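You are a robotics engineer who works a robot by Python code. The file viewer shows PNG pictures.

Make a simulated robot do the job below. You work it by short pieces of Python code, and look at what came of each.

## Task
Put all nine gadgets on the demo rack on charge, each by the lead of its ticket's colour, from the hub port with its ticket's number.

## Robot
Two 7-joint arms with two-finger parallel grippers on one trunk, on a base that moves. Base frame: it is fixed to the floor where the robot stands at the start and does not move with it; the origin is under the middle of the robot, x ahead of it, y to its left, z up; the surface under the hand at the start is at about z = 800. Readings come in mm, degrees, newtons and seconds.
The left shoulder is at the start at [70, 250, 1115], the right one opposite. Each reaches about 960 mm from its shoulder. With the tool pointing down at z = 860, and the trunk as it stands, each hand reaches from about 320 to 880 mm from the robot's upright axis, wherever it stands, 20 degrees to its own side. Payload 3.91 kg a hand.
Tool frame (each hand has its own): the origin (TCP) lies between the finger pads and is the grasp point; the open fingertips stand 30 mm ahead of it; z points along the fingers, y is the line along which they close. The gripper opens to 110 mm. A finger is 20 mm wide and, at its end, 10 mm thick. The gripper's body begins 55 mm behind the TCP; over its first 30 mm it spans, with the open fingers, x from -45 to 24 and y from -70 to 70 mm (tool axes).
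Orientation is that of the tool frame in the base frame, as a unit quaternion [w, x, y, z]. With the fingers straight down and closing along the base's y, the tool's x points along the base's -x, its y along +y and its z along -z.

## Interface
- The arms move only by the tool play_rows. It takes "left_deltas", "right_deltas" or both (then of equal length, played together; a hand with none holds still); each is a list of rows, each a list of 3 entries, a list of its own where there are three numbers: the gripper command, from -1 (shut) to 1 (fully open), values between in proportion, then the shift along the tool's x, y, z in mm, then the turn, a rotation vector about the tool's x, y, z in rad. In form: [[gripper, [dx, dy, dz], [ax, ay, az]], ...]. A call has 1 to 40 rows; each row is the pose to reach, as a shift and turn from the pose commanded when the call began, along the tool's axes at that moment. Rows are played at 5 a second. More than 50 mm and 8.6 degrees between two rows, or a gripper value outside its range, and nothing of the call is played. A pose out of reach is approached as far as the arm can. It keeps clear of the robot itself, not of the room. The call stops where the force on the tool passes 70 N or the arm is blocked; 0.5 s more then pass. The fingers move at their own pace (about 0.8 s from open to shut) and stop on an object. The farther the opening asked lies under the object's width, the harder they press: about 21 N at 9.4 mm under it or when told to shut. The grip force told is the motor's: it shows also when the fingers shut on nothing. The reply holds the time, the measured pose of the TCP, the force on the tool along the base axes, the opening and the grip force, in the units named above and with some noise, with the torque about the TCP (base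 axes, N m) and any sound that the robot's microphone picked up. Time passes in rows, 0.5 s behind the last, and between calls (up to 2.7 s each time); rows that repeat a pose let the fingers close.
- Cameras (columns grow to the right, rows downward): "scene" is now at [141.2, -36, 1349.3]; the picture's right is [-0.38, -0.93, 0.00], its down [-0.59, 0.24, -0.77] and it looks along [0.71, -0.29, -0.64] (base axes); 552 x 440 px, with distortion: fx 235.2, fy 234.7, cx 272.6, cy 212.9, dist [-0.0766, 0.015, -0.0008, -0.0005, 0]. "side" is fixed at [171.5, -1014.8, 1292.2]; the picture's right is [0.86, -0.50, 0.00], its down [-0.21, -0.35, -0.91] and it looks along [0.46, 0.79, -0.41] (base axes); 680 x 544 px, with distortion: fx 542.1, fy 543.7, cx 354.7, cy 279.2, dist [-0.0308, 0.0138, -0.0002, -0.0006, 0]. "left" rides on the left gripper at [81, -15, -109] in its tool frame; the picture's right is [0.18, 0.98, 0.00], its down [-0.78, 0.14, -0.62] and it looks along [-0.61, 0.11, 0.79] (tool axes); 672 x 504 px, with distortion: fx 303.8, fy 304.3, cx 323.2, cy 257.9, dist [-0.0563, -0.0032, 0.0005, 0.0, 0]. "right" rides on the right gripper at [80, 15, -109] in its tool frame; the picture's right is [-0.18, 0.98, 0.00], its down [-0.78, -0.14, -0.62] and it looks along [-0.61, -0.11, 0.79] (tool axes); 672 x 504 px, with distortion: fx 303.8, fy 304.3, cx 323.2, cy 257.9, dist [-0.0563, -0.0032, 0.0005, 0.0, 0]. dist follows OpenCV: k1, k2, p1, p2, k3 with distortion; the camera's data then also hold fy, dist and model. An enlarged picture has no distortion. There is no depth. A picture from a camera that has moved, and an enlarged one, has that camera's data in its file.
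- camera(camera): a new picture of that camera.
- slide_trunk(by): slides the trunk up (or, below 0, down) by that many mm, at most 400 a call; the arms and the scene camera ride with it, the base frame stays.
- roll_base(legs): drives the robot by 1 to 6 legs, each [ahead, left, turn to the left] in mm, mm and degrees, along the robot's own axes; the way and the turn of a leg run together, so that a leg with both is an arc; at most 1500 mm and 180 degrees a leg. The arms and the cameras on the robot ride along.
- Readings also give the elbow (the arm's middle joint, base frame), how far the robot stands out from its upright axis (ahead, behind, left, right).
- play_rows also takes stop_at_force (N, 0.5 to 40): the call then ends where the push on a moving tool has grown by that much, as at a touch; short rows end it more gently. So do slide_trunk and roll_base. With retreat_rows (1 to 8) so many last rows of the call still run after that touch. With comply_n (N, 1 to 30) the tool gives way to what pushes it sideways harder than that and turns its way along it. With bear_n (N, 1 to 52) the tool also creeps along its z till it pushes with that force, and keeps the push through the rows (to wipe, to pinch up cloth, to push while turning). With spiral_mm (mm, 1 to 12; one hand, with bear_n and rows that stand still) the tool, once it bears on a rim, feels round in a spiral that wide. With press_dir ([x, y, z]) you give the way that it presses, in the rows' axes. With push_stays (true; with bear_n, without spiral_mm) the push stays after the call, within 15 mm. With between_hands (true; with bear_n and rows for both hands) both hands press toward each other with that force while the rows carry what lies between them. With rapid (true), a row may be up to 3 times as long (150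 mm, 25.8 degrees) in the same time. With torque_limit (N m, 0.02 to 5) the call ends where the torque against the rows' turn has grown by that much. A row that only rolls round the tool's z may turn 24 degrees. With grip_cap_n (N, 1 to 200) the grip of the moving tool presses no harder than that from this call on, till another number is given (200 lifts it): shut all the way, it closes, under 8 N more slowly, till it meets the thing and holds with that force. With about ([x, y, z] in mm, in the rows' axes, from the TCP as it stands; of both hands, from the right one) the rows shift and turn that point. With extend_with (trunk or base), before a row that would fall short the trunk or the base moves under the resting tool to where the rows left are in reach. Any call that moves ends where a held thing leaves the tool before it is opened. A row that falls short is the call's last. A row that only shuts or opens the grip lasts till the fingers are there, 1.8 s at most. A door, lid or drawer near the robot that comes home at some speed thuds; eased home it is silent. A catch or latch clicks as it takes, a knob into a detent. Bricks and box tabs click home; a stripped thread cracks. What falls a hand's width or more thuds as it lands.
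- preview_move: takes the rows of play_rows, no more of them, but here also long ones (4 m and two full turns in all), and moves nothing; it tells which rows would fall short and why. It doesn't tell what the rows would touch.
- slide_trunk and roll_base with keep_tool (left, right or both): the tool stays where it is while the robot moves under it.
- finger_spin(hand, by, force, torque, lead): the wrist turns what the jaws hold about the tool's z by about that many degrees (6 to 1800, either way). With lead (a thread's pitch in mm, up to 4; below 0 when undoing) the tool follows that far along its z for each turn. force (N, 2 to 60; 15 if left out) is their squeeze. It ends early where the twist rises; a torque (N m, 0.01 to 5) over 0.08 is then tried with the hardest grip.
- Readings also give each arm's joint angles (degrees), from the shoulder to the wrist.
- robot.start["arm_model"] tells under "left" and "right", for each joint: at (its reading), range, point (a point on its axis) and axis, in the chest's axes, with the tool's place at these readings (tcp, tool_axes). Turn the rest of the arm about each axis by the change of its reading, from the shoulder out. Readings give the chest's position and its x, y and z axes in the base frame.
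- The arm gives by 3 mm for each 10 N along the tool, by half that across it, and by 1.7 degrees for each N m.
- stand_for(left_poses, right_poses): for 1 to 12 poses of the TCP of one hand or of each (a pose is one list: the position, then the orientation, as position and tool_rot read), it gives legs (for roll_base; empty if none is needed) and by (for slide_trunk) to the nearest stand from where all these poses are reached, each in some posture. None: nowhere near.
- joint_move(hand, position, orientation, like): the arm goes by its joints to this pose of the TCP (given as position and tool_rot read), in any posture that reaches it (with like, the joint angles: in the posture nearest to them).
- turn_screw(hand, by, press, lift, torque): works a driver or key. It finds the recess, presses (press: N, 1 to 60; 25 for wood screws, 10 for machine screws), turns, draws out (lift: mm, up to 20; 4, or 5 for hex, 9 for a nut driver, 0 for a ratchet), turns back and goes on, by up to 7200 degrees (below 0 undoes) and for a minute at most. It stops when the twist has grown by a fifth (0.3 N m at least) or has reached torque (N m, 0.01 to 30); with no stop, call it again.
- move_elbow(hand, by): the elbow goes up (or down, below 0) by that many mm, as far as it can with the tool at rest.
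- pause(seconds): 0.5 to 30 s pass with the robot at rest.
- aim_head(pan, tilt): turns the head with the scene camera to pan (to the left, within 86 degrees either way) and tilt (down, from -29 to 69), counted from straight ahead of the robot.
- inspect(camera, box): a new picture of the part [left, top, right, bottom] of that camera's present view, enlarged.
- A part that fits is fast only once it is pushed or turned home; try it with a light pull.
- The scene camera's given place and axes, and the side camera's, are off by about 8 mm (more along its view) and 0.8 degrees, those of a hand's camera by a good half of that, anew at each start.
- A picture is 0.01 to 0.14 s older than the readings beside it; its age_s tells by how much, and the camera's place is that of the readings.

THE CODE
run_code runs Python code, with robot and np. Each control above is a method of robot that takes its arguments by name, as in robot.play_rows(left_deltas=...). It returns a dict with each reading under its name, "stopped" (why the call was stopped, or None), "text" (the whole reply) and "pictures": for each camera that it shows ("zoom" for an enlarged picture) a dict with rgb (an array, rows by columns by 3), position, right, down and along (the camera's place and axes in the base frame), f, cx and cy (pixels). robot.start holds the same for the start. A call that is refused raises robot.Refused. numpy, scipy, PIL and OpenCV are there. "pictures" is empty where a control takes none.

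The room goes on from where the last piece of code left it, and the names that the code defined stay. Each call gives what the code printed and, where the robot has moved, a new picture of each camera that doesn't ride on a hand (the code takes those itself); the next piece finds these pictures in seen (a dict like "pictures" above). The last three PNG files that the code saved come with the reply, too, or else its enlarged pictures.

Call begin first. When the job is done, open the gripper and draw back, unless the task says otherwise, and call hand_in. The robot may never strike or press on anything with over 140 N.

Request:
begin()

```text
The code runs in /workdir/runs/start0.
time: 0.0
left_position: [493.8, 88.0, 1176.9]
left_tool_rot: [0.0, 0.0, 1.0, -0.001]
left_force: [0.5, 0.6, -1.0]
left_torque: [0.01, 0.02, 0.01]
left_opening: 110.0
left_grip_force: 0.1
left_joint angles: [103.2, 26.8, -66.8, 102.0, -70.9, 115.2, -98.0]
left_elbow: [423.0, 415.7, 1205.7]
right_position: [491.9, -300.0, 1217.5]
right_tool_rot: [-0.001, 0.0, 1.0, 0.001]
right_force: [-0.6, -0.4, 0.0]
right_torque: [0.03, -0.03, -0.01]
right_opening: 110.1
right_grip_force: 0.2
right_joint angles: [-19.6, 137.0, 40.1, 102.6, -45.0, 90.1, -142.5]
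right_elbow: [183.9, -512.7, 1395.4]
trunk travel left (down, up): [-550.0, 390.0]
robot x, y, heading: [-1.5, 2.9, 0.1]
stands out: [547.0, 290.0, 490.0, 602.0]
chest position: [3.8, -0.2, 1115.6]
chest axes: [[1.0, 0.0, -0.0035], [0.0, 1.0, 0.0007], [0.0035, -0.0007, 1.0]]
head pan, tilt: [-22.1, 39.7]
at 0 s; pictures: scene, side
```

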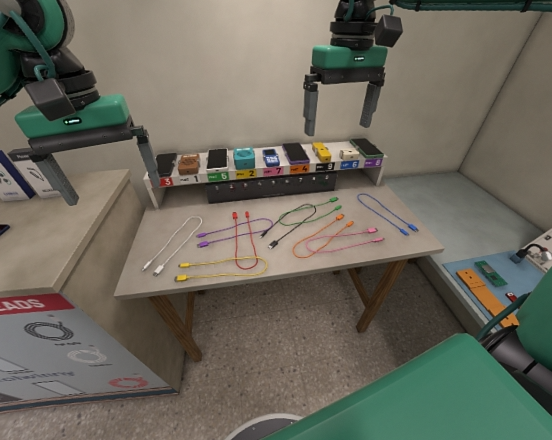

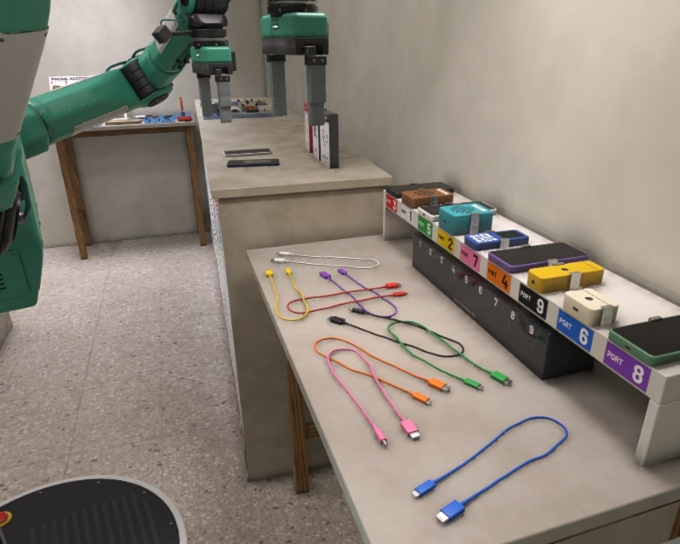

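```python
import numpy as np, cv2, json
from PIL import Image
print(robot.start.keys())
print(robot.start['arm_model'])
r=robot.inspect(camera='scene',box=[130,120,290,240]); Image.fromarray(r['pictures']['zoom']['rgb']).save('a.png')
print({k:v for k,v in r['pictures']['zoom'].items() if k!='rgb'}, r['pictures']['zoom']['rgb'].shape)
r=robot.inspect(camera='scene',box=[260,120,420,240]); Image.fromarray(r['pictures']['zoom']['rgb']).save('b.png')
r=robot.inspect(camera='side',box=[380,170,680,410]); Image.fromarray(r['pictures']['zoom']['rgb']).save('c.png')
```

```text
dict_keys(['stopped', 'text', 'time', 'left_position', 'left_tool_rot', 'left_force', 'left_torque', 'left_opening', 'left_grip_force', 'left_joint angles', 'left_elbow', 'right_position', 'right_tool_rot', 'right_force', 'right_torque', 'right_opening', 'right_grip_force', 'right_joint angles', 'right_elbow', 'trunk travel left (down, up)', 'robot x, y, heading', 'stands out', 'chest position', 'chest axes', 'head pan, tilt', 'pictures', 'arm_model'])
{'left': {'at': [103.15, 26.76, -66.76, 102.02, -70.91, 115.17, -98.01], 'range': [[-66.0, 170.0], [-23.0, 147.0], [-147.0, 147.0], [2.0, 144.0], [-164.0, 164.0], [-115.0, 115.0], [-172.0, 172.0]], 'point': [[66.1, 175.1, 0.4], [66.1, 250.7, 0.4], [170.3, 304.8, 25.1], [419.8, 414.5, 92.4], [452.8, 313.8, 148.9], [483.9, 88.4, 256.3], [484.2, 88.4, 201.3]], 'axis': [[0.0, -1.0, 0.0007], [-0.2309, 0.0006, 0.973], [-0.8688, -0.4504, -0.2059], [0.3851, -0.3529, -0.8527], [-0.1236, 0.8959, -0.4267], [0.9902, 0.1394, 0.0058], [-0.006, 0.0007, 1.0]], 'slides': [False, False, False, False, False, False, False], 'tcp': [485.0, 88.3, 66.3], 'tool_axes': [[-1.0, 0.0, -0.006], [0.0, 1.0, -0.0007], [0.006, -0.0007, -1.0]]}, 'right': {'at': [-19.56, 137.02, 40.11, 102.64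, -45.05, 90.06, -142.51], 'range': [[-66.0, 170.0], [-23.0, 147.0], [-147.0, 147.0], [2.0, 144.0], [-164.0, 164.0], [-115.0, 115.0], [-172.0, 172.0]], 'point': [[66.1, -173.7, 0.7], [66.1, -249.3, 0.7], [95.2, -331.0, 83.6], [180.4, -512.4, 280.2], [282.9, -451.5, 295.0], [482.4, -298.2, 296.4], [482.7, -298.2, 241.4]], 'axis': [[0.0, -1.0, 0.0007], [-0.9435, 0.0002, 0.3315], [0.2425, -0.6813, 0.6906], [-0.435, 0.56, 0.7051], [0.7931, 0.6091, 0.0056], [-0.6091, 0.7931, -0.0036], [0.0058, -0.0001, -1.0]], 'slides': [False, False, False, False, False, False, False], 'tcp': [483.5, -298.3, 106.4], 'tool_axes': [[-1.0, -0.0006, -0.0058], [-0.0006, 1.0, -0.0001], [0.0058, -0.0001, -1.0]]}}
{'position': array([ 141.2,  -36. , 1349.3]), 'right': array([-3.757e-01, -9.268e-01,  7.000e-04]), 'down': array([-0.5943,  0.2403, -0.7675]), 'along': array([ 0.7111, -0.2887, -0.6411]), 'f': 783.4, 'cx': 493.2, 'cy': 335.7, 'age_s': 0.05} (443, 552, 3)
at 0 s; pictures: a.png, b.png, c.png
```

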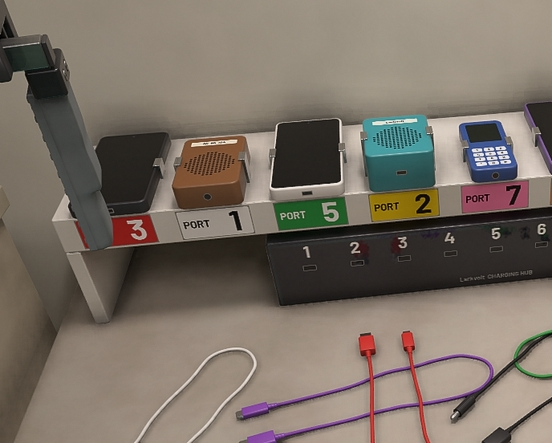

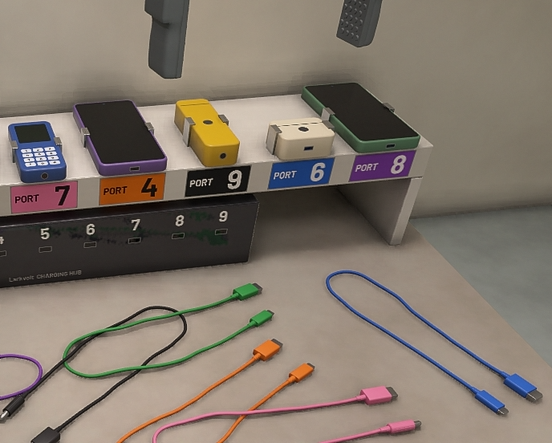

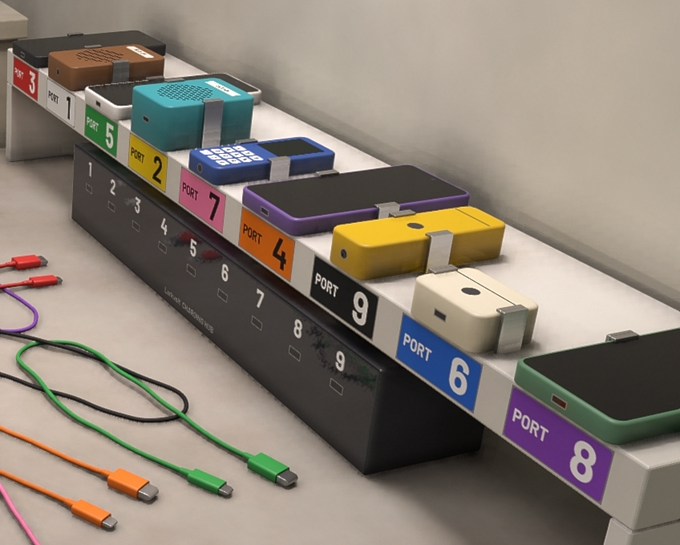

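```python
from scipy.spatial.transform import Rotation as Rot
def undist(p,uv):
    uv=np.array(uv,float).reshape(-1,1,2)
    fx=p['f']; fy=p.get('fy',fx)
    K=np.array([[fx,0,p['cx']],[0,fy,p['cy']],[0,0,1]])
    d=np.array(p.get('dist',[0,0,0,0,0]),float)
    return cv2.undistortPoints(uv,K,d).reshape(-1,2)
def ray(p,uv):
    x,y=undist(p,uv)[0]
    d=np.array(p['along'])+x*np.array(p['right'])+y*np.array(p['down'])
    return np.array(p['position'],float),d/np.linalg.norm(d)
def onz(p,uv,z):
    o,d=ray(p,uv); return o+d*(z-o[2])/d[2]
def tri(obs):
    A=np.zeros((3,3));b=np.zeros(3);rs=[]
    for p,uv in obs:
        o,d=ray(p,uv);M=np.eye(3)-np.outer(d,d);A+=M;b+=M@o;rs.append((o,M))
    X=np.linalg.solve(A,b)
    return X,[round(float(np.linalg.norm(M@(X-o))),2) for o,M in rs]
def proj(p,X):
    X=np.array(X,float).reshape(-1,3)-np.array(p['position'])
    c=np.stack([X@np.array(p['right']),X@np.array(p['down']),X@np.array(p['along'])],1)
    fx=p['f']; fy=p.get('fy',fx)
    K=np.array([[fx,0,p['cx']],[0,fy,p['cy']],[0,0,1]])
    d=np.array(p.get('dist',[0,0,0,0,0]),float)
    return cv2.projectPoints(c,np.zeros(3),np.zeros(3),K,d)[0].reshape(-1,2)
np.set_printoptions(precision=2,suppress=True)
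S0=robot.start['pictures']['scene'];D0=robot.start['pictures']['side']
print({k:v for k,v in S0.items() if k!='rgb'})
for n,a,b in [('blueA',(412,227),(451,513)),('pinkA',(372,230),(410,429)),('yellowA',(181,278),(269,273)),('tableFL',(114,296),(247,251)),('t8',(373,163),(627,368)),('t3',(166,182),(391,201)),('hubR',(335,190),(543,378))]:
    print(n,tri([(S0,a),(D0,b)]))
r=robot.camera(camera='right');Image.fromarray(r['pictures']['right']['rgb']).save('a.png');print({k:v for k,v in r['pictures']['right'].items() if k!='rgb'})
r=robot.camera(camera='left');Image.fromarray(r['pictures']['left']['rgb']).save('b.png')
print(r['text'])
```

```text
{'position': array([ 141.2,  -36. , 1349.3]), 'right': array([-0.38, -0.93,  0.  ]), 'down': array([-0.59,  0.24, -0.77]), 'along': array([ 0.71, -0.29, -0.64]), 'f': 235.2, 'cx': 272.6, 'cy': 212.9, 'fy': 234.7, 'dist': array([-0.08,  0.01, -0.  , -0.  ,  0.  ]), 'model': 'radial', 'age_s': 0.05}
blueA (array([ 486.74, -688.93,  812.77]), [1.25, 1.25])
pinkA (array([ 529.72, -550.07,  812.34]), [0.7, 0.7])
yellowA (array([574.98,  56.36, 805.68]), [3.6, 3.6])
tableFL (array([586.12, 232.27, 798.2 ]), [3.73, 3.73])
t8 (array([ 744.86, -700.44,  923.41]), [1.65, 1.65])
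t3 (array([894.3 ,  46.92, 927.51]), [0.54, 0.54])
hubR (array([ 770.14, -562.28,  817.28]), [0.27, 0.27])
{'position': array([ 411.9, -286. , 1326.6]), 'right': array([0.18, 0.98, 0.  ]), 'down': array([ 0.78, -0.14,  0.62]), 'along': array([ 0.61, -0.11, -0.79]), 'f': 303.8, 'cx': 323.2, 'cy': 257.9, 'fy': 304.3, 'dist': array([-0.06, -0.  ,  0.  ,  0.  ,  0.  ]), 'model': 'radial', 'age_s': 0.02}
taken
at 0 s; pictures: a.png, b.png
```

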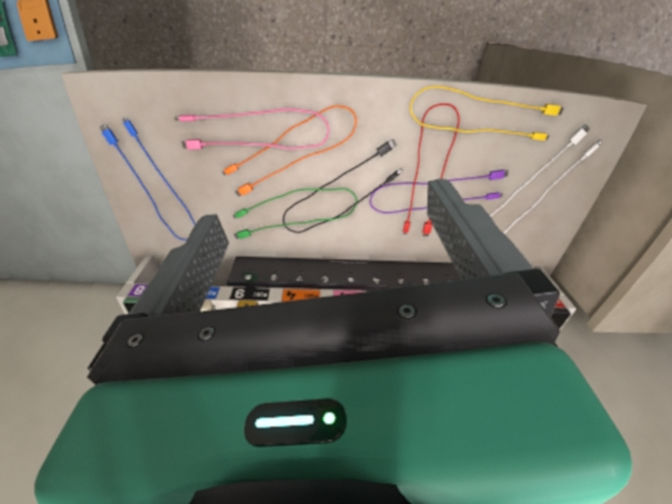

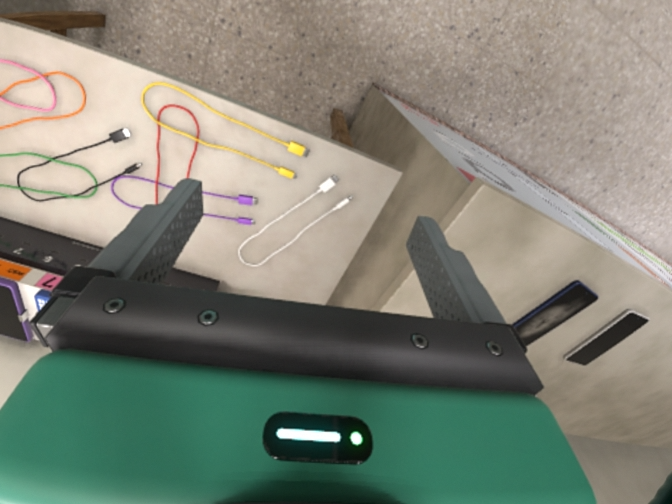

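```python
import time
def save(img,name):
    Image.fromarray(img).save(name)
def zoom(cam,box,name=None):
    p=robot.inspect(camera=cam,box=[int(round(b)) for b in box])['pictures']['zoom']
    if name: save(p['rgb'],name)
    return p
def cam(c,name=None):
    p=robot.camera(camera=c)['pictures'][c]
    if name: save(p['rgb'],name)
    return p
z1=zoom('right',[80,90,280,250],'a.png')
z2=zoom('right',[270,80,470,250],'b.png')
z3=zoom('right',[440,80,640,240],'c.png')
print(z1['rgb'].shape,z1['f'])
print(robot.start['left_position'],robot.start['left_tool_rot'],robot.start['chest axes'])
```

```text
(506, 672, 3) 894.9
[493.8, 88.0, 1176.9] [0.0, 0.0, 1.0, -0.001] [[1.0, 0.0, -0.0035], [0.0, 1.0, 0.0007], [0.0035, -0.0007, 1.0]]
at 0 s; pictures: a.png, b.png, c.png
```

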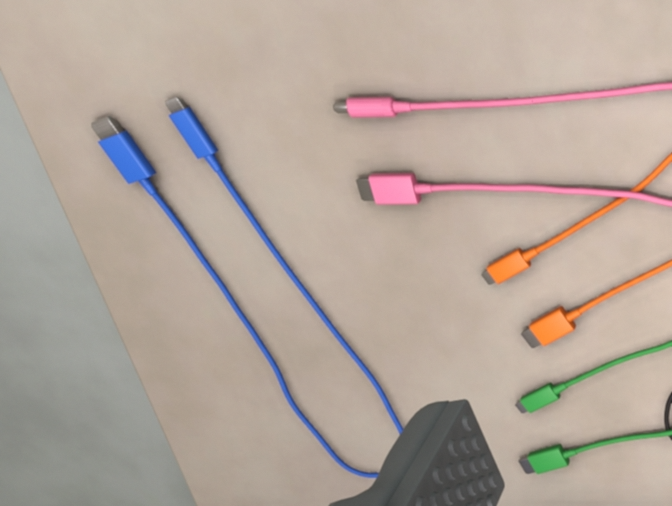

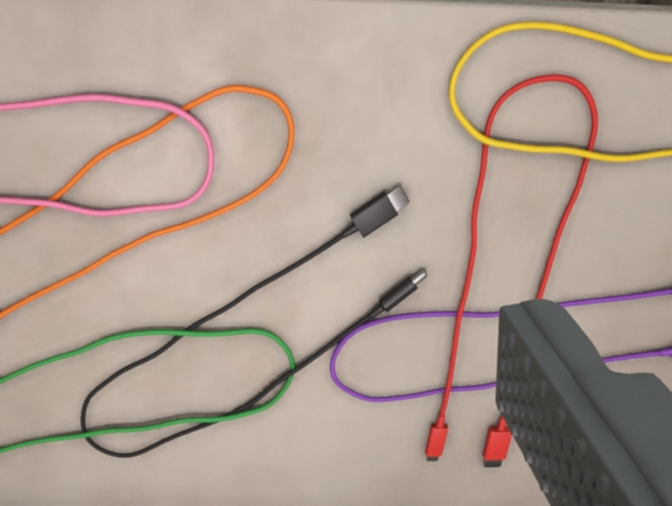

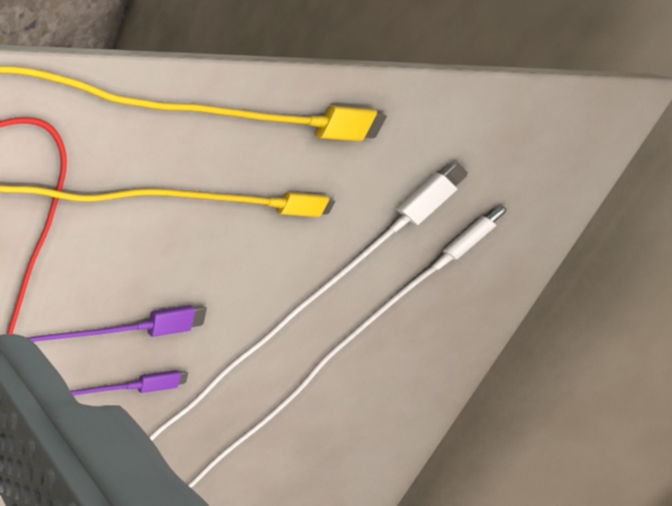

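```python
def q2R(q): return Rot.from_quat([q[1],q[2],q[3],q[0]]).as_matrix()
def R2q(R):
    q=Rot.from_matrix(R).as_quat(); return [float(q[3]),float(q[0]),float(q[1]),float(q[2])]
ST=dict(robot.start)
def upd(r):
    for k,v in r.items():
        if k not in('pictures',): ST[k]=v
    return r
def pose(h): return np.array(ST[h+'_position'],float),q2R(ST[h+'_tool_rot'])
TH=np.radians(-11.3)
U=np.array([np.cos(TH),np.sin(TH),0]);V=np.array([-np.sin(TH),np.cos(TH),0]);Z=np.array([0,0,1.])
def W(u,v,z): return u*U+v*V+z*Z
def uvz(X): X=np.array(X); return np.array([X@U,X@V,X@Z]).T
def toolR(yaw,tilt,flip=False):
    # yaw (deg, rel. rack normal) of lean direction, tilt from the vertical
    a=TH+np.radians(yaw);f=np.array([np.cos(a),np.sin(a),0]);l=np.array([-np.sin(a),np.cos(a),0]);t=np.radians(tilt)
    z=np.sin(t)*f-np.cos(t)*Z;y=-l if flip else l
    return np.stack([np.cross(y,z),y,z],1)
AM=robot.start['arm_model']
def fk(h,q):
    m=AM[h];R=np.eye(3);t=np.zeros(3);pts=[];axs=[]
    for i in range(7):
        p=np.array(m['point'][i]);a=np.array(m['axis'][i]);a=a/np.linalg.norm(a)
        pts.append(R@p+t);axs.append(R@a)
        Ri=Rot.from_rotvec(a*np.radians(q[i]-m['at'][i])).as_matrix()
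        t=t+R@(p-Ri@p);R=R@Ri
    return R@np.array(m['tcp'])+t,R@np.array(m['tool_axes']).T,np.array(pts),np.array(axs)
def chest(): return np.array(ST['chest position']),np.array(ST['chest axes']).T
c,Rc=chest()
for h in('left','right'):
    p,R,_,_=fk(h,ST[h+'_joint angles']);print(c+Rc@p,pose(h)[0])
PL={}
for n,z,a,b in [('blueA',z1,(104,123),(143,180)),('blueS',z1,(174,100),(208,156)),('pinkS',z1,(335,106),(395,106)),('pinkA',z1,(359,188),(417,188)),('orangeS',z1,(484,278),(527,258)),('orangeA',z1,(526,338),(570,318)),('greenS',z1,(518,406),(556,392)),('greenA',z1,(522,464),(565,456)),
 ('blackA',z2,(403,193),(356,224)),('blackS',z2,(426,272),(382,303)),('redS',z2,(433,460),(439,424)),('redA',z2,(492,466),(501,427)),
 ('yellowA',z3,(382,124),(322,120)),('yellowS',z3,(332,206),(283,203)),('whiteA',z3,(461,166),(405,216)),('whiteS',z3,(503,208),(447,254)),('purpleA',z3,(205,314),(150,324)),('purpleS',z3,(187,377),(140,384))]:
    A=uvz(onz(z,a,806));B=uvz(onz(z,b,806));d=A-B
    PL[n]=(A,B,np.degrees(np.arctan2(d[1],d[0])));print(n,A,round(np.linalg.norm(d),1),round(PL[n][2]))
```

```text
[ 489.18   88.48 1180.46] [ 493.8   88.  1176.9]
[ 487.71 -298.75 1219.93] [ 491.9 -300.  1217.5]
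blueA [ 592.37 -566.95  806.  ] 31.2 -164
blueS [ 580.03 -524.19  806.  ] 29.6 -166
pinkS [ 581.47 -438.64  806.  ] 32.3 -89
pinkA [ 624.68 -437.51  806.  ] 33.0 -89
orangeS [ 676.87 -376.41  806.  ] 30.8 -65
orangeA [ 716.04 -357.24  806.  ] 32.7 -65
greenS [ 765.57 -370.38  806.  ] 29.0 -68
greenA [ 812.08 -375.19  806.  ] 31.7 -77
blackA [616.01 -75.64 806.  ] 31.1 126
blackS [663.18 -53.61 806.  ] 31.7 131
redS [801.41 -23.48 806.  ] 29.9 3
redA [805.79  19.9  806.  ] 32.6 2
yellowA [552.26 197.21 806.  ] 34.7 88
yellowS [596.46 191.05 806.  ] 29.9 88
whiteA [573.19 254.54 806.  ] 32.9 149
whiteS [595.75 293.26 806.  ] 32.6 147
purpleA [663.77 142.51 806.  ] 33.7 103
purpleS [707.7  148.15 806.  ] 30.4 101
at 0 s; pictures: none, as the robot has not moved
```

```python
from scipy.optimize import least_squares
def _rod(a,th):
    K=np.array([[0,-a[2],a[1]],[a[2],0,-a[0]],[-a[1],a[0],0]]);return np.eye(3)+np.sin(th)*K+(1-np.cos(th))*K@K
MM={h:dict(P=np.array(AM[h]['point']),A=np.array(AM[h]['axis'])/np.linalg.norm(AM[h]['axis'],axis=1)[:,None],at=np.array(AM[h]['at']),rg=np.array(AM[h]['range']),tcp=np.array(AM[h]['tcp']),ax=np.array(AM[h]['tool_axes']).T) for h in('left','right')}
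def fk(h,q):
    m=MM[h];R=np.eye(3);t=np.zeros(3);pts=[];axs=[]
    for i in range(7):
        p=m['P'][i];a=m['A'][i]
        pts.append(R@p+t);axs.append(R@a)
        Ri=_rod(a,np.radians(q[i]-m['at'][i]))
        t=t+R@(p-Ri@p);R=R@Ri
    return R@m['tcp']+t,R@m['ax'],np.array(pts),np.array(axs)
def ik(h,p,R,q0,ch=None,it=80,gain=0.15):
    c,Rc=ch if ch else chest()
    p=Rc.T@(p-c);R=Rc.T@R;rg=MM[h]['rg'];mid=rg.mean(1);hw=(rg[:,1]-rg[:,0])/2
    q=np.array(q0,float)
    for k in range(it):
        pc,Rk,P,A=fk(h,q)
        e=np.r_[(p-pc)/300,Rot.from_matrix(R@Rk.T).as_rotvec()]
        J=np.vstack([np.cross(A,pc-P).T/300,A.T])
        Ji=J.T@np.linalg.inv(J@J.T+1e-3*np.eye(6))
        s=(q-mid)/hw
        dq=Ji@e+(np.eye(7)-np.linalg.pinv(J)@J)@(-s**5)*(gain if k<it-10 else 0)
        n=np.abs(dq).max()
        if n>0.3:dq*=0.3/n
        q=np.clip(q+np.degrees(dq),rg[:,0],rg[:,1])
    pc,Rk,P,A=fk(h,q)
    err=np.linalg.norm(p-pc)+300*np.linalg.norm(Rot.from_matrix(R@Rk.T).as_rotvec())
    return q,err,float(np.minimum(q-rg[:,0],rg[:,1]-q).min()),c+Rc@P[3]
def iks(h,p,R,ch=None,n=12,seed=0):
    rng=np.random.default_rng(seed);rg=MM[h]['rg'];out=[]
    for i in range(n):
        q,e,m,el=ik(h,p,R,rng.uniform(rg[:,0],rg[:,1]),ch)
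        if e<2 and not any(np.abs(q-o[0]).max()<20 for o in out): out.append((q,m,el))
    return sorted(out,key=lambda o:-o[1])
Rb=Rot.from_euler('z',TH).as_matrix()
t=time.time()
for hz in (1115,1300):
    ch=(W(130,-160,hz),Rb)
    print('chest',hz)
    for h,n,p,R in [('right','hub6',W(830,-212,875),toolR(0,30)),('right','g8',W(840,-445,975),toolR(0,30)),('right','blueA',W(610,-560,830),toolR(-164,30)),('right','pinkA',W(625,-410,830),toolR(-89,30)),('left','hub1',W(830,50,875),toolR(0,30)),('left','whiteA',W(600,240,830),toolR(149,30)),('left','yellowA',W(552,170,830),toolR(88,30))]:
        for q,m,el in iks(h,p,R,ch)[:3]: print(h,n,q.round(0),round(m),uvz(el).round(0))
print(time.time()-t)
```

```text
chest 1115
right hub6 [  89.   22. -100.   89. -120.   70. -105.] 44 [ 575. -540. 1106.]
right hub6 [ 80.  22. -88.  89.  53. -77.  70.] 38 [ 569. -543. 1054.]
right hub6 [  37.  -18.  -11.   89.  164.   99. -169.] 0 [ 442. -285.  825.]
right g8 [  91.   49.  -89.   95. -111.   72. -131.] 41 [ 474. -697. 1124.]
right g8 [ 79.  47. -71.  95.  62. -80.  45.] 35 [ 477. -691. 1069.]
right g8 [-56. 141.  42.  95.  90. -45.  55.] 6 [ 470. -648. 1284.]
right blueA [  90.   59. -109.   98.  -81.   99.   23.] 16 [ 418. -743. 1111.]
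right blueA [  85.   60. -101.   98.   97. -102. -157.] 13 [ 413. -745. 1093.]
right blueA [-61. 138.  24.  98. -58.  74.  13.] 5 [ 470. -669. 1251.]
right pinkA [  96.   38. -117.  114. -102.   96.  -14.] 19 [ 523. -639. 1143.]
left hub1 [  83.   41.  -92.   96. -122.   68. -119.] 42 [ 508.  340. 1079.]
left hub1 [ 76.  41. -82.  96.  55. -73.  58.] 42 [ 502.  339. 1044.]
left whiteA [  92.   59. -111.  103.  -87.  100.   13.] 15 [ 419.  423. 1115.]
left whiteA [-60. 139.  25. 103. -66.  74.   7.] 6 [ 469.  349. 1254.]
left whiteA [  88.   59. -106.  103.   92. -102. -167.] 5 [ 416.  425. 1103.]
left yellowA [  92.   55. -114.  128. -112.  100.  -16.] 15 [ 441.  408. 1116.]
left yellowA [-63. 140.  33. 128.  78. -77. 171.] 1 [ 481.  341. 1244.]
left yellowA [  66.   57.  -85.  128. -120.  114.  -23.] 1 [ 410.  417. 1025.]
chest 1300
right hub6 [ 64.  18. -90.  76.  38. -64.  71.] 41 [ 543. -515. 1131.]
right hub6 [  73.   17. -104.   76. -134.   58. -101.] 30 [ 566. -509. 1183.]
right hub6 [  26.  -15.  -11.   76.  164.   76. -166.] 0 [ 384. -303.  963.]
right g8 [ 69.  46. -84.  90.  52. -61.  52.] 54 [ 469. -685. 1202.]
right g8 [  73.   46.  -89.   90. -126.   59. -126.] 38 [ 474. -685. 1217.]
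right blueA [  65.   51. -100.   83.  -93.   88.   18.] 27 [ 437. -708. 1187.]
right blueA [  56.   51.  -87.   83.   80.  -94. -163.] 9 [ 418. -710. 1156.]
right blueA [ 79. -22. 123.  83.  63.  62. -63.] 1 [ 564. -274. 1220.]
right pinkA [  71.   34. -113.   98. -122.   90.  -15.] 25 [ 518. -616. 1183.]
right pinkA [   6.  -17.    2.   98.  132.  100. -101.] 6 [ 260. -296.  922.]
left hub1 [ 63.  36. -88.  84.  42. -57.  62.] 58 [ 495.  310. 1149.]
left hub1 [  67.   36.  -95.   84. -136.   54. -114.] 28 [ 505.  310. 1171.]
left whiteA [  67.   51. -104.   88.  -99.   88.   10.] 27 [ 439.  390. 1192.]
left whiteA [  67.   51. -103.   88.   80.  -88. -170.] 2 [ 439.  390. 1192.]
left yellowA [  64.   49. -109.  112. -132.   92.  -16.] 23 [ 441.  381. 1173.]
left yellowA [  -3.  -13.    8.  112.  138.   97. -110.] 10 [195.   2. 910.]
left yellowA [  27.   47.  -62.  112.   27. -108.  142.] 7 [ 333.  372. 1050.]
15.03026270866394
at 0 s; pictures: none, as the robot has not moved
```

```python
r=upd(robot.slide_trunk(by=150));print(r['stopped'])
r=upd(robot.roll_base(legs=[[0,0,-11.4],[130,-163,0]]));print(r['text'])
r=upd(robot.aim_head(pan=0,tilt=45))
```

```text
None
time: 5.5
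left_position: [594.5, -201.7, 1327.5]
left_tool_rot: [0.0, 0.101, 0.995, 0.001]
left_force: [0.6, -0.4, 1.0]
left_torque: [0.0, -0.01, -0.02]
left_opening: 110.0
left_grip_force: 0.1
left_joint angles: [103.3, 26.7, -66.7, 101.9, -70.8, 115.3, -98.0]
left_elbow: [593.8, 132.5, 1357.2]
right_position: [517.8, -578.5, 1366.9]
right_tool_rot: [0.0, 0.1, 0.995, 0.0]
right_force: [0.0, 1.0, 0.1]
right_torque: [0.02, -0.01, -0.01]
right_opening: 110.1
right_grip_force: 0.0
right_joint angles: [-19.5, 137.0, 40.2, 102.6, -45.0, 90.2, -142.5]
right_elbow: [172.4, -728.8, 1544.1]
trunk travel left (down, up): [-699.0, 241.0]
robot x, y, heading: [92.6, -188.7, -11.5]
stands out: [546.0, 290.0, 490.0, 602.0]
chest position: [98.5, -189.2, 1264.2]
chest axes: [[0.9798, -0.2002, -0.0033], [0.2002, 0.9798, 0.0004], [0.0031, -0.0011, 1.0]]
head pan, tilt: [-22.1, 39.7]
at 7 s; pictures: scene, side
```

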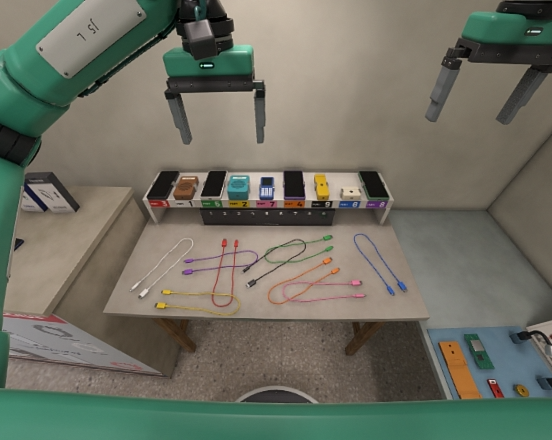

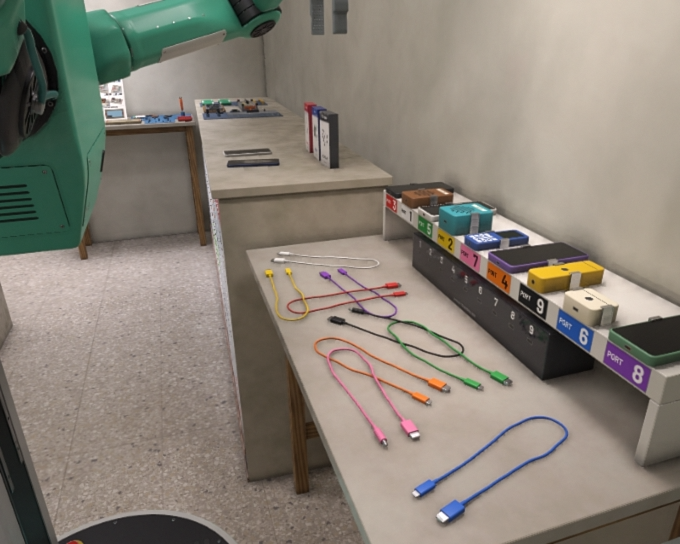

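```python
G={'left':1.0,'right':1.0}
def gv(mm): return float(np.clip(mm/55-1,-1,1))
def mkrows(p0,R0,wps,g,step=40,astep=7):
    rows=[];pp,Rp=p0,R0
    for p,R in wps:
        rv=Rot.from_matrix(Rp.T@R).as_rotvec()
        n=max(1,int(np.ceil(max(np.linalg.norm(p-pp)/step,np.degrees(np.linalg.norm(rv))/astep))))
        for i in range(1,n+1):
            pi=pp+(p-pp)*i/n;Ri=Rp@Rot.from_rotvec(rv*i/n).as_matrix()
            rows.append((pi,Ri))
        pp,Rp=p,R
    return rows
def rel(p0,R0,rows,g):
    return [[float(g),[float(x) for x in R0.T@(p-p0)],[float(x) for x in Rot.from_matrix(R0.T@R).as_rotvec()]] for p,R in rows]
def info(h):
    p,R=pose(h);z=R[:,2];y=R[:,1]
    yaw=np.degrees(np.arctan2(-y@U,y@V));tilt=np.degrees(np.arccos(-z[2]))
    return f"{h} uvz {uvz(p)} yaw {yaw:.1f} tilt {tilt:.1f} roll {np.degrees(np.arcsin(y[2])):.1f} F {uvz(ST[h+'_force'])} open {ST[h+'_opening']} gF {ST[h+'_grip_force']} q {np.round(ST[h+'_joint angles']).astype(int).tolist()} t {ST['time']}"
def path(h,wps,g=None,step=40,astep=7,hold=1,quiet=False,**kw):
    if g is not None:G[h]=g
    p0,R0=pose(h);rows=mkrows(p0,R0,wps,G[h],step,astep);rows+=[rows[-1]]*hold
    while rows:
        ch,rows=rows[:40],rows[40:]
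        p0,R0=pose(h)
        r=upd(robot.play_rows(**{h+'_deltas':rel(p0,R0,ch,G[h])},**kw))
        if r['stopped']: print('STOPPED',r['stopped']);break
    if not quiet:
        print(info(h),'err',round(float(np.linalg.norm(pose(h)[0]-wps[-1][0])),1))
    return r
def move(h,p,R=None,**kw):
    if R is None:R=pose(h)[1]
    return path(h,[(np.array(p,float),R)],**kw)
def preview(h,wps):
    p0,R0=pose(h);rows=mkrows(p0,R0,wps,G[h],150,25)
    return robot.preview_move(**{h+'_deltas':rel(p0,R0,rows,G[h])})['text']
r=move('left',W(700,60,1100),toolR(0,30));print(r['text'])
p=W(660,-480,1200);R=toolR(0,30)
for q,m,el in iks('right',p,R)[:4]: print(q.round(0),round(m),uvz(el).round(0))
```

```text
left uvz [ 699.24   61.3  1099.4 ] yaw -0.3 tilt 29.7 roll -0.0 F [0.18 0.14 0.2 ] open 110.0 gF 0.1 q [90, 55, -90, 123, -118, 80, -109] t 9.1 err 1.6
time: 9.1
left_position: [697.7, -76.9, 1099.4]
left_tool_rot: [0.255, 0.098, 0.962, -0.026]
left_force: [0.2, 0.1, 0.2]
left_torque: [0.0, -0.01, 0.01]
left_opening: 110.0
left_grip_force: 0.1
left_joint angles: [89.9, 54.8, -90.0, 123.4, -118.2, 79.5, -108.9]
left_elbow: [517.3, 302.5, 1265.6]
right_position: [516.9, -578.2, 1366.8]
right_tool_rot: [0.0, 0.1, 0.995, 0.0]
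right_force: [0.0, -0.6, -0.2]
right_torque: [-0.01, 0.01, 0.0]
right_opening: 110.1
right_grip_force: 0.1
right_joint angles: [-19.7, 136.9, 40.1, 102.8, -45.1, 90.0, -142.4]
right_elbow: [172.6, -726.1, 1546.8]
left joints allow a turn about the tool's z of: [70.0, -310.0]
trunk travel left (down, up): [-699.0, 241.0]
robot x, y, heading: [92.5, -188.5, -11.5]
stands out: [593.0, 290.0, 634.0, 601.0]
chest position: [99.4, -187.9, 1266.4]
chest axes: [[0.9798, -0.2, -0.0032], [0.2, 0.9798, -0.0002], [0.0032, -0.0005, 1.0]]
head pan, tilt: [-0.1, 45.1]
[ -26.  125.   30.  126.  -92.   54. -118.] 18 [ 320. -735. 1474.]
[  93.   68.  -77.  126. -105.   86. -123.] 18 [ 363. -780. 1282.]
[-28. 124.  33. 126.  87. -56.  62.] 18 [ 322. -742. 1462.]
at 9 s; pictures: scene, side
```

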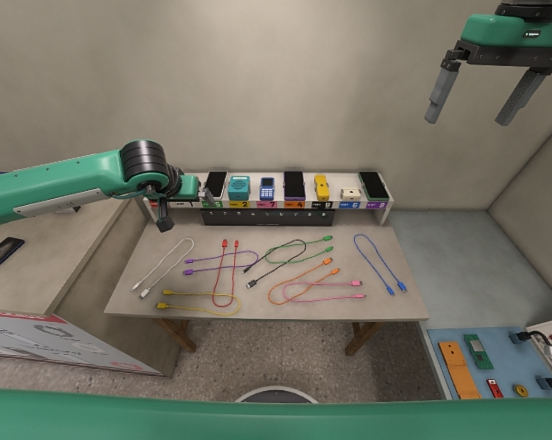

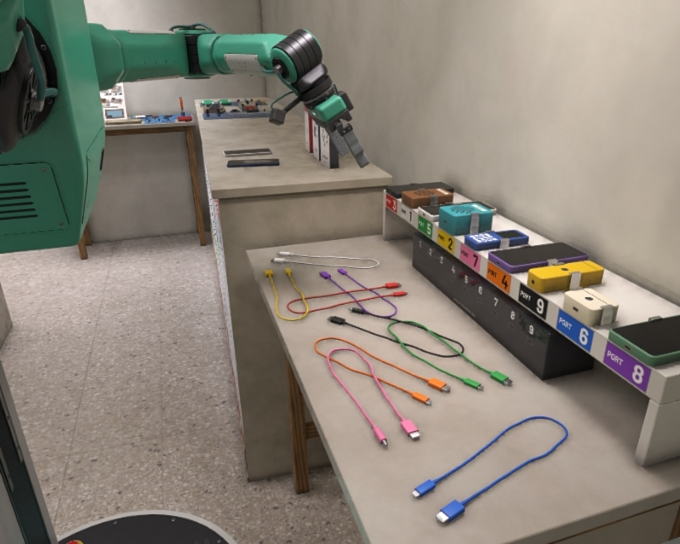

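```python
r=upd(robot.joint_move(hand='right',position=list(map(float,p)),orientation=R2q(R),like=[93,68,-77,126,-105,86,-123]));print(r['stopped'],info('right'))
move('right',W(720,-400,1020),toolR(0,30))
move('left',W(720,60,1020),toolR(0,30))
pl=cam('left','a.png');pr=cam('right','b.png')
for i in range(4):
    r=upd(robot.pause(seconds=0.5));print(r['left_position'],r['left_tool_rot'],r['right_position'],r['right_tool_rot'])
```

```text
None right uvz [ 659.87 -480.62 1199.8 ] yaw -0.3 tilt 30.1 roll -0.1 F [ 0.41 -0.02 -0.7 ] open 110.1 gF 0.1 q [85, 68, -69, 128, -108, 88, -123] t 14.7
right uvz [ 718.7  -399.42 1019.5 ] yaw 0.2 tilt 29.9 roll 0.2 F [ 0.04 -0.71 -0.1 ] open 110.1 gF 0.0 q [69, 53, -80, 118, -132, 77, -113] t 16.7 err 1.5
left uvz [ 721.87   58.28 1021.  ] yaw 0.1 tilt 30.1 roll 0.0 F [-1.27  0.26  0.1 ] open 110.0 gF 0.1 q [79, 52, -92, 118, -130, 73, -107] t 17.9 err 2.7
[719.5, -84.4, 1021.1] [0.258, 0.094, 0.961, -0.025] [626.4, -532.6, 1019.7] [0.257, 0.094, 0.962, -0.023]
[719.5, -84.4, 1021.2] [0.258, 0.094, 0.961, -0.025] [626.4, -532.5, 1019.7] [0.257, 0.093, 0.962, -0.022]
[719.5, -84.4, 1021.2] [0.258, 0.094, 0.961, -0.025] [626.4, -532.5, 1019.7] [0.257, 0.093, 0.962, -0.022]
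[719.5, -84.4, 1021.2] [0.258, 0.094, 0.961, -0.025] [626.4, -532.5, 1019.7] [0.257, 0.093, 0.962, -0.022]
at 20 s; pictures: scene, side, a.png, b.png
```

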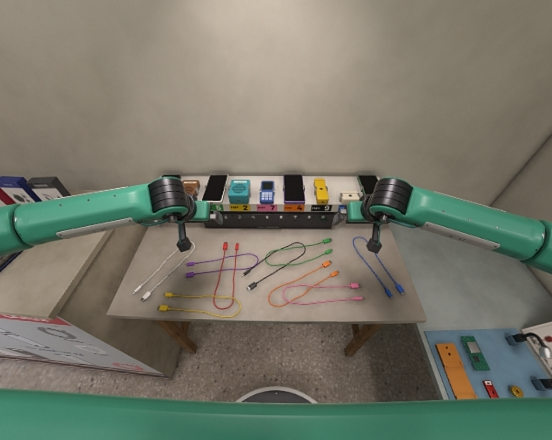

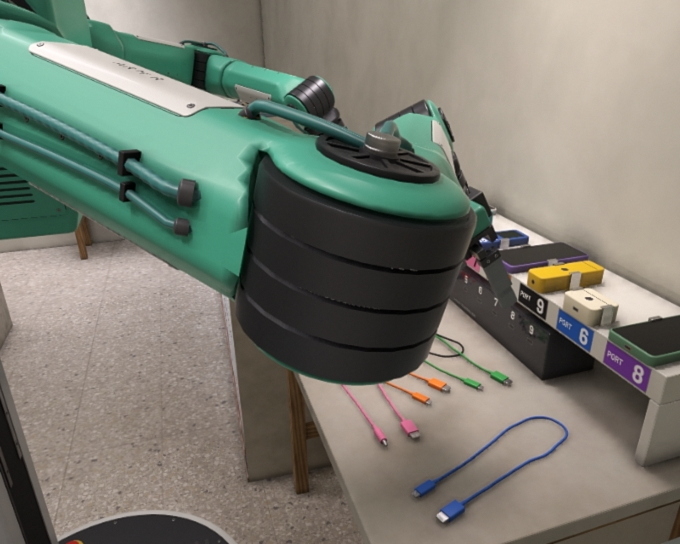

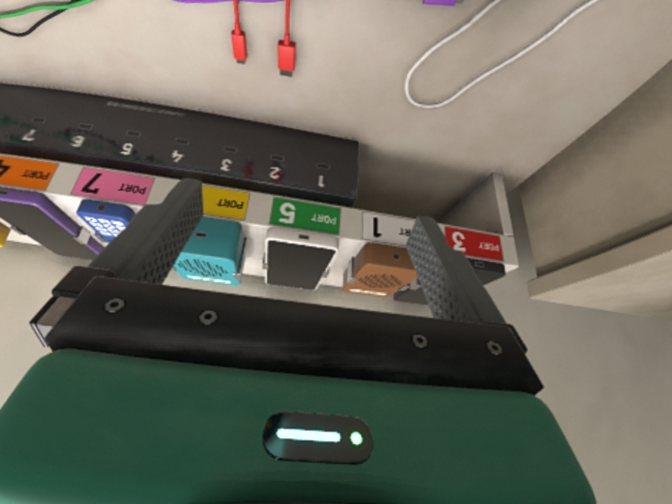

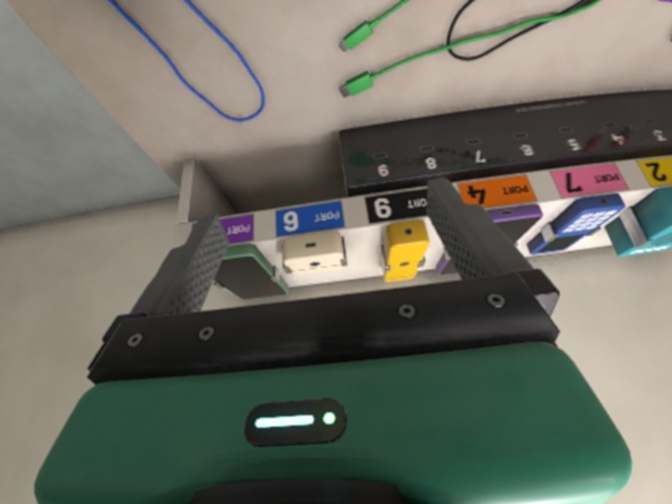

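```python
CM={'left':(np.array([81,-15,-109.]),np.array([[0.18,0.98,0],[-0.78,0.14,-0.62],[-0.61,0.11,0.79]])),'right':(np.array([80,15,-109.]),np.array([[-0.18,0.98,0],[-0.78,-0.14,-0.62],[-0.61,-0.11,0.79]]))}
for h,pp in(('left',cam('left')),('right',cam('right'))):
    p0,R0=pose(h);print(h,R0.T@(pp['position']-p0));print((np.array([pp['right'],pp['down'],pp['along']])@R0).round(4).tolist(), repr(pp['right'].tolist()),pp['position'].tolist())
VIEWS={'left':[],'right':[]}
def grab(h):
    upd(robot.pause(seconds=0.5))
    p=cam(h);p['tp'],p['tR']=pose(h);p['h']=h
    p['zs']=[zoom(h,b) for b in([100,60,340,240],[330,60,570,240],[210,100,450,280])]
    VIEWS[h].append(p);return p
def rollR(R,d): # roll about the rack normal
    return Rot.from_rotvec(U*np.radians(d)).as_matrix()@R
move('right',W(640,-560,1080),toolR(0,30),quiet=True)
for u,v,z,yaw,tilt,ro in [(720,58,1020,0,30,0),(760,120,1040,-5,35,0),(780,160,1030,-30,25,0),(770,40,1000,-35,25,15),(760,-40,960,0,35,0),(770,-120,960,25,30,0),(770,-160,1000,10,20,-20),(760,-200,1020,0,35,0),(790,0,1060,0,15,0),(760,20,930,5,30,0)]:
    move('left',W(u,v,z),rollR(toolR(yaw,tilt),ro));grab('left')
move('left',W(640,240,1080),toolR(0,30))
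save(np.vstack([np.hstack([cv2.resize(VIEWS['left'][i*3+j]['rgb'],(448,336)) for j in range(3)]) for i in range(3)]),'a.png')
```

```text
left [  80.27  -15.43 -108.37]
[[0.1801, 0.9836, -0.0011], [-0.7738, 0.1411, -0.6175], [-0.6074, 0.112, 0.7865]] [0.037, 0.9953, -0.0888] [595.1, -75.6, 1074.8]
right [  79.88   15.68 -109.01]
[[-0.1784, 0.9839, 0.0022], [-0.7767, -0.1394, -0.6144], [-0.6042, -0.1112, 0.789]] [0.3399, 0.9359, 0.0923] [508.0, -493.9, 1074.5]
left uvz [ 719.29   57.46 1021.  ] yaw 0.1 tilt 30.1 roll 0.0 F [-0.39 -0.08  0.  ] open 110.0 gF 0.0 q [79, 52, -92, 118, -130, 73, -107] t 22.8 err 1.3
left uvz [ 759.23  120.91 1037.9 ] yaw -5.0 tilt 35.0 roll -0.2 F [-0.84 -0.37  0.  ] open 110.0 gF 0.1 q [79, 60, -91, 113, -128, 62, -121] t 24.3 err 2.4
left uvz [ 779.86  160.52 1032.6 ] yaw -30.4 tilt 25.1 roll -0.3 F [-0.47 -0.71 -0.4 ] open 110.0 gF 0.0 q [82, 61, -92, 100, -100, 57, -168] t 26.1 err 2.7
left uvz [769.47  41.07 998.1 ] yaw -35.6 tilt 20.2 roll 12.5 F [0.43 0.9  0.3 ] open 110.0 gF 0.1 q [84, 44, -98, 103, -116, 70, -152] t 28.1 err 2.2
left uvz [759.55 -40.96 959.1 ] yaw 0.1 tilt 35.2 roll -0.2 F [0.55 0.82 0.4 ] open 110.0 gF 0.2 q [72, 36, -93, 106, -144, 72, -99] t 30.4 err 1.4
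left uvz [ 771.95 -119.35  960.  ] yaw 25.1 tilt 30.3 roll 0.1 F [ 0.25 -0.25  0.3 ] open 110.0 gF 0.1 q [71, 18, -89, 92, -138, 91, -79] t 32.3 err 2.1
left uvz [ 769.08 -161.63  998.5 ] yaw 10.6 tilt 25.1 roll -19.6 F [0.51 0.51 0.2 ] open 110.0 gF 0.0 q [69, 24, -79, 95, -122, 72, -96] t 34.3 err 2.4
left uvz [ 759.39 -198.35 1020.7 ] yaw 0.4 tilt 34.9 roll 0.1 F [-0.8  -0.06 -0.7 ] open 110.0 gF 0.2 q [77, 15, -90, 97, -138, 84, -94] t 36.3 err 1.9
left uvz [ 791.01   -0.92 1059.2 ] yaw -0.4 tilt 15.5 roll -0.4 F [0.39 0.08 0.7 ] open 110.0 gF 0.0 q [80, 37, -82, 96, -111, 84, -121] t 38.5 err 1.6
left uvz [757.21  22.3  930.2 ] yaw 5.2 tilt 29.8 roll 0.1 F [-0.78 -0.16  0.5 ] open 110.0 gF 0.2 q [67, 42, -90, 104, -140, 72, -103] t 40.2 err 3.6
left uvz [ 642.71  241.62 1081.6 ] yaw -0.3 tilt 30.1 roll -0.1 F [0.25 0.25 0.2 ] open 110.0 gF 0.1 q [75, 84, -82, 127, -117, 64, -131] t 43.0 err 3.5
at 43 s; pictures: scene, side, a.png
```

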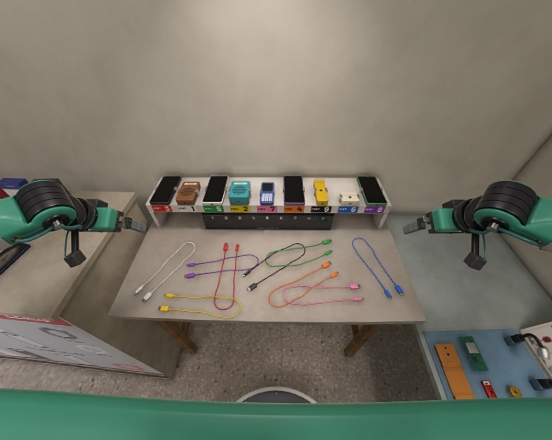

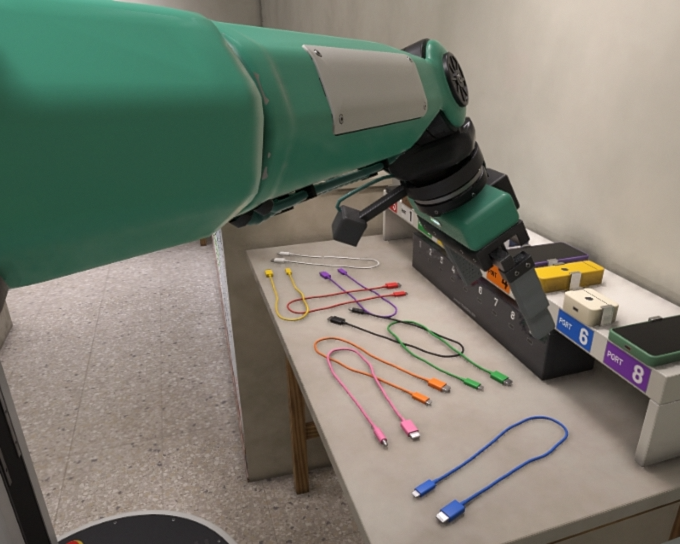

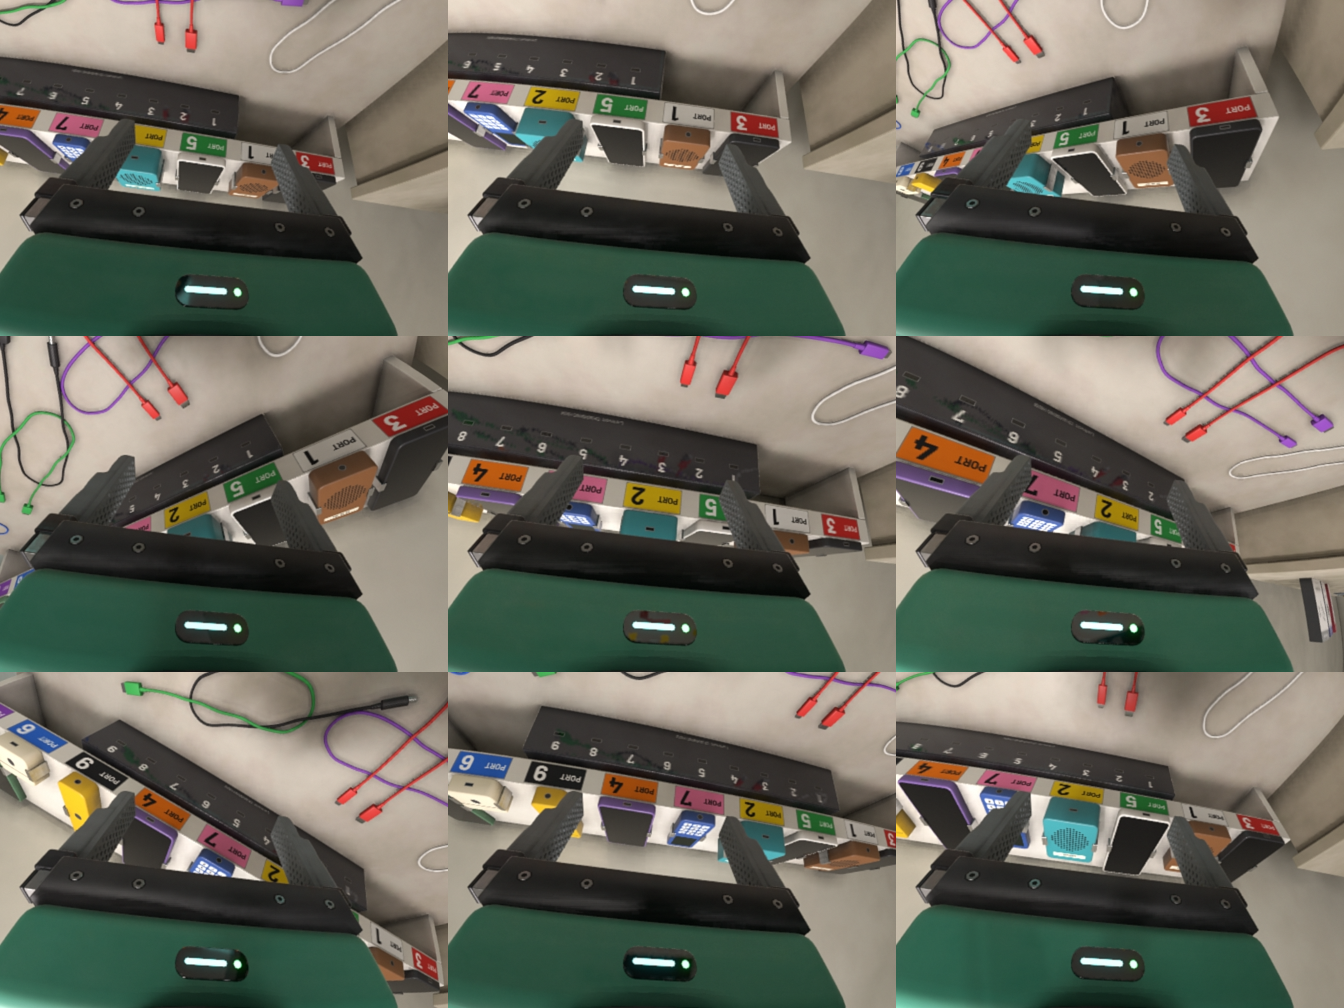

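```python
for u,v,z,yaw,tilt,ro in [(720,58,1020,0,30,0),(760,120,1040,-5,35,0),(780,160,1030,-25,25,0),(770,40,1000,-35,25,15),(760,-40,960,0,35,0),(770,-120,960,25,30,0),(770,-160,1000,10,20,-20),(760,-200,1020,0,35,0),(790,0,1060,0,15,0),(760,20,930,5,30,0)]:
    move('right',W(u,-320-v,z),rollR(toolR(-yaw,tilt),-ro));grab('right')
move('right',W(640,-560,1080),toolR(0,30))
save(np.vstack([np.hstack([cv2.resize(VIEWS['right'][i*3+j]['rgb'],(448,336)) for j in range(3)]) for i in range(3)]),'a.png')
save(VIEWS['right'][9]['zs'][2]['rgb'][::-1,::-1].copy(),'b.png')
save(VIEWS['left'][9]['zs'][2]['rgb'][::-1,::-1].copy(),'c.png')
print({k:v for k,v in VIEWS['left'][9]['zs'][2].items() if k!='rgb'})
```

```text
right uvz [ 721.17 -376.08 1019.5 ] yaw -0.1 tilt 30.1 roll -0.1 F [ 0.25 -0.25 -0.7 ] open 110.1 gF 0.1 q [66, 49, -78, 117, -134, 79, -112] t 45.6 err 2.3
right uvz [ 760.97 -440.02 1039.2 ] yaw 4.9 tilt 34.8 roll -0.0 F [ 0.41 -0.02 -0.6 ] open 110.1 gF 0.1 q [67, 56, -76, 112, -132, 68, -125] t 47.3 err 1.3
right uvz [ 780.46 -480.89 1031.9 ] yaw 25.2 tilt 25.2 roll 0.2 F [0.27 0.16 0.  ] open 110.1 gF 0.2 q [70, 58, -77, 101, -108, 64, -162] t 49.1 err 2.1
right uvz [ 770.97 -360.42  998.8 ] yaw 36.0 tilt 20.1 roll -12.2 F [ 0.29  0.06 -0.2 ] open 110.1 gF 0.0 q [74, 42, -86, 102, -120, 77, -156] t 51.1 err 1.6
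right uvz [ 758.96 -278.38  960.5 ] yaw -0.1 tilt 35.3 roll 0.0 F [-0.61 -0.02  0.5 ] open 110.1 gF 0.1 q [63, 34, -82, 106, -148, 78, -105] t 53.2 err 2.0
right uvz [ 770.21 -199.45  959.4 ] yaw -24.9 tilt 29.9 roll -0.2 F [-0.61 -0.02 -0.1 ] open 110.1 gF 0.1 q [65, 16, -82, 91, -144, 95, -84] t 55.3 err 0.8
right uvz [ 770.53 -161.24 1000.4 ] yaw -10.6 tilt 25.5 roll 19.6 F [-0.73  0.06  0.2 ] open 110.1 gF 0.1 q [63, 21, -72, 94, -127, 77, -99] t 57.2 err 1.4
right uvz [ 759.14 -122.63 1019.1 ] yaw -0.1 tilt 34.8 roll -0.3 F [ 0.73  0.45 -0.7 ] open 110.1 gF 0.0 q [71, 12, -84, 96, -143, 88, -99] t 59.2 err 2.9
right uvz [ 791.67 -320.59 1057.1 ] yaw -0.1 tilt 15.0 roll 0.3 F [ 0.49  0.1  -0.4 ] open 110.1 gF 0.1 q [74, 34, -75, 95, -115, 89, -122] t 61.5 err 3.4
right uvz [ 758.89 -339.79  928.8 ] yaw -5.0 tilt 30.0 roll 0.2 F [-0.04  0.2   0.9 ] open 110.1 gF 0.0 q [61, 39, -82, 104, -143, 75, -106] t 63.3 err 1.6
right uvz [ 641.42 -559.26 1084.8 ] yaw -0.2 tilt 30.3 roll -0.3 F [-0.39  0.43 -0.2 ] open 110.1 gF 0.1 q [68, 82, -72, 128, -119, 68, -129] t 66.2 err 5.1
{'position': array([ 622.7, -129.1,  984.4]), 'right': array([-0.05,  0.99, -0.09]), 'down': array([0.38, 0.1 , 0.92]), 'along': array([ 0.92,  0.01, -0.38]), 'f': 827.9, 'cx': 316.5, 'cy': 443.2, 'age_s': 0.03}
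at 66 s; pictures: scene, side, a.png, b.png, c.png
```

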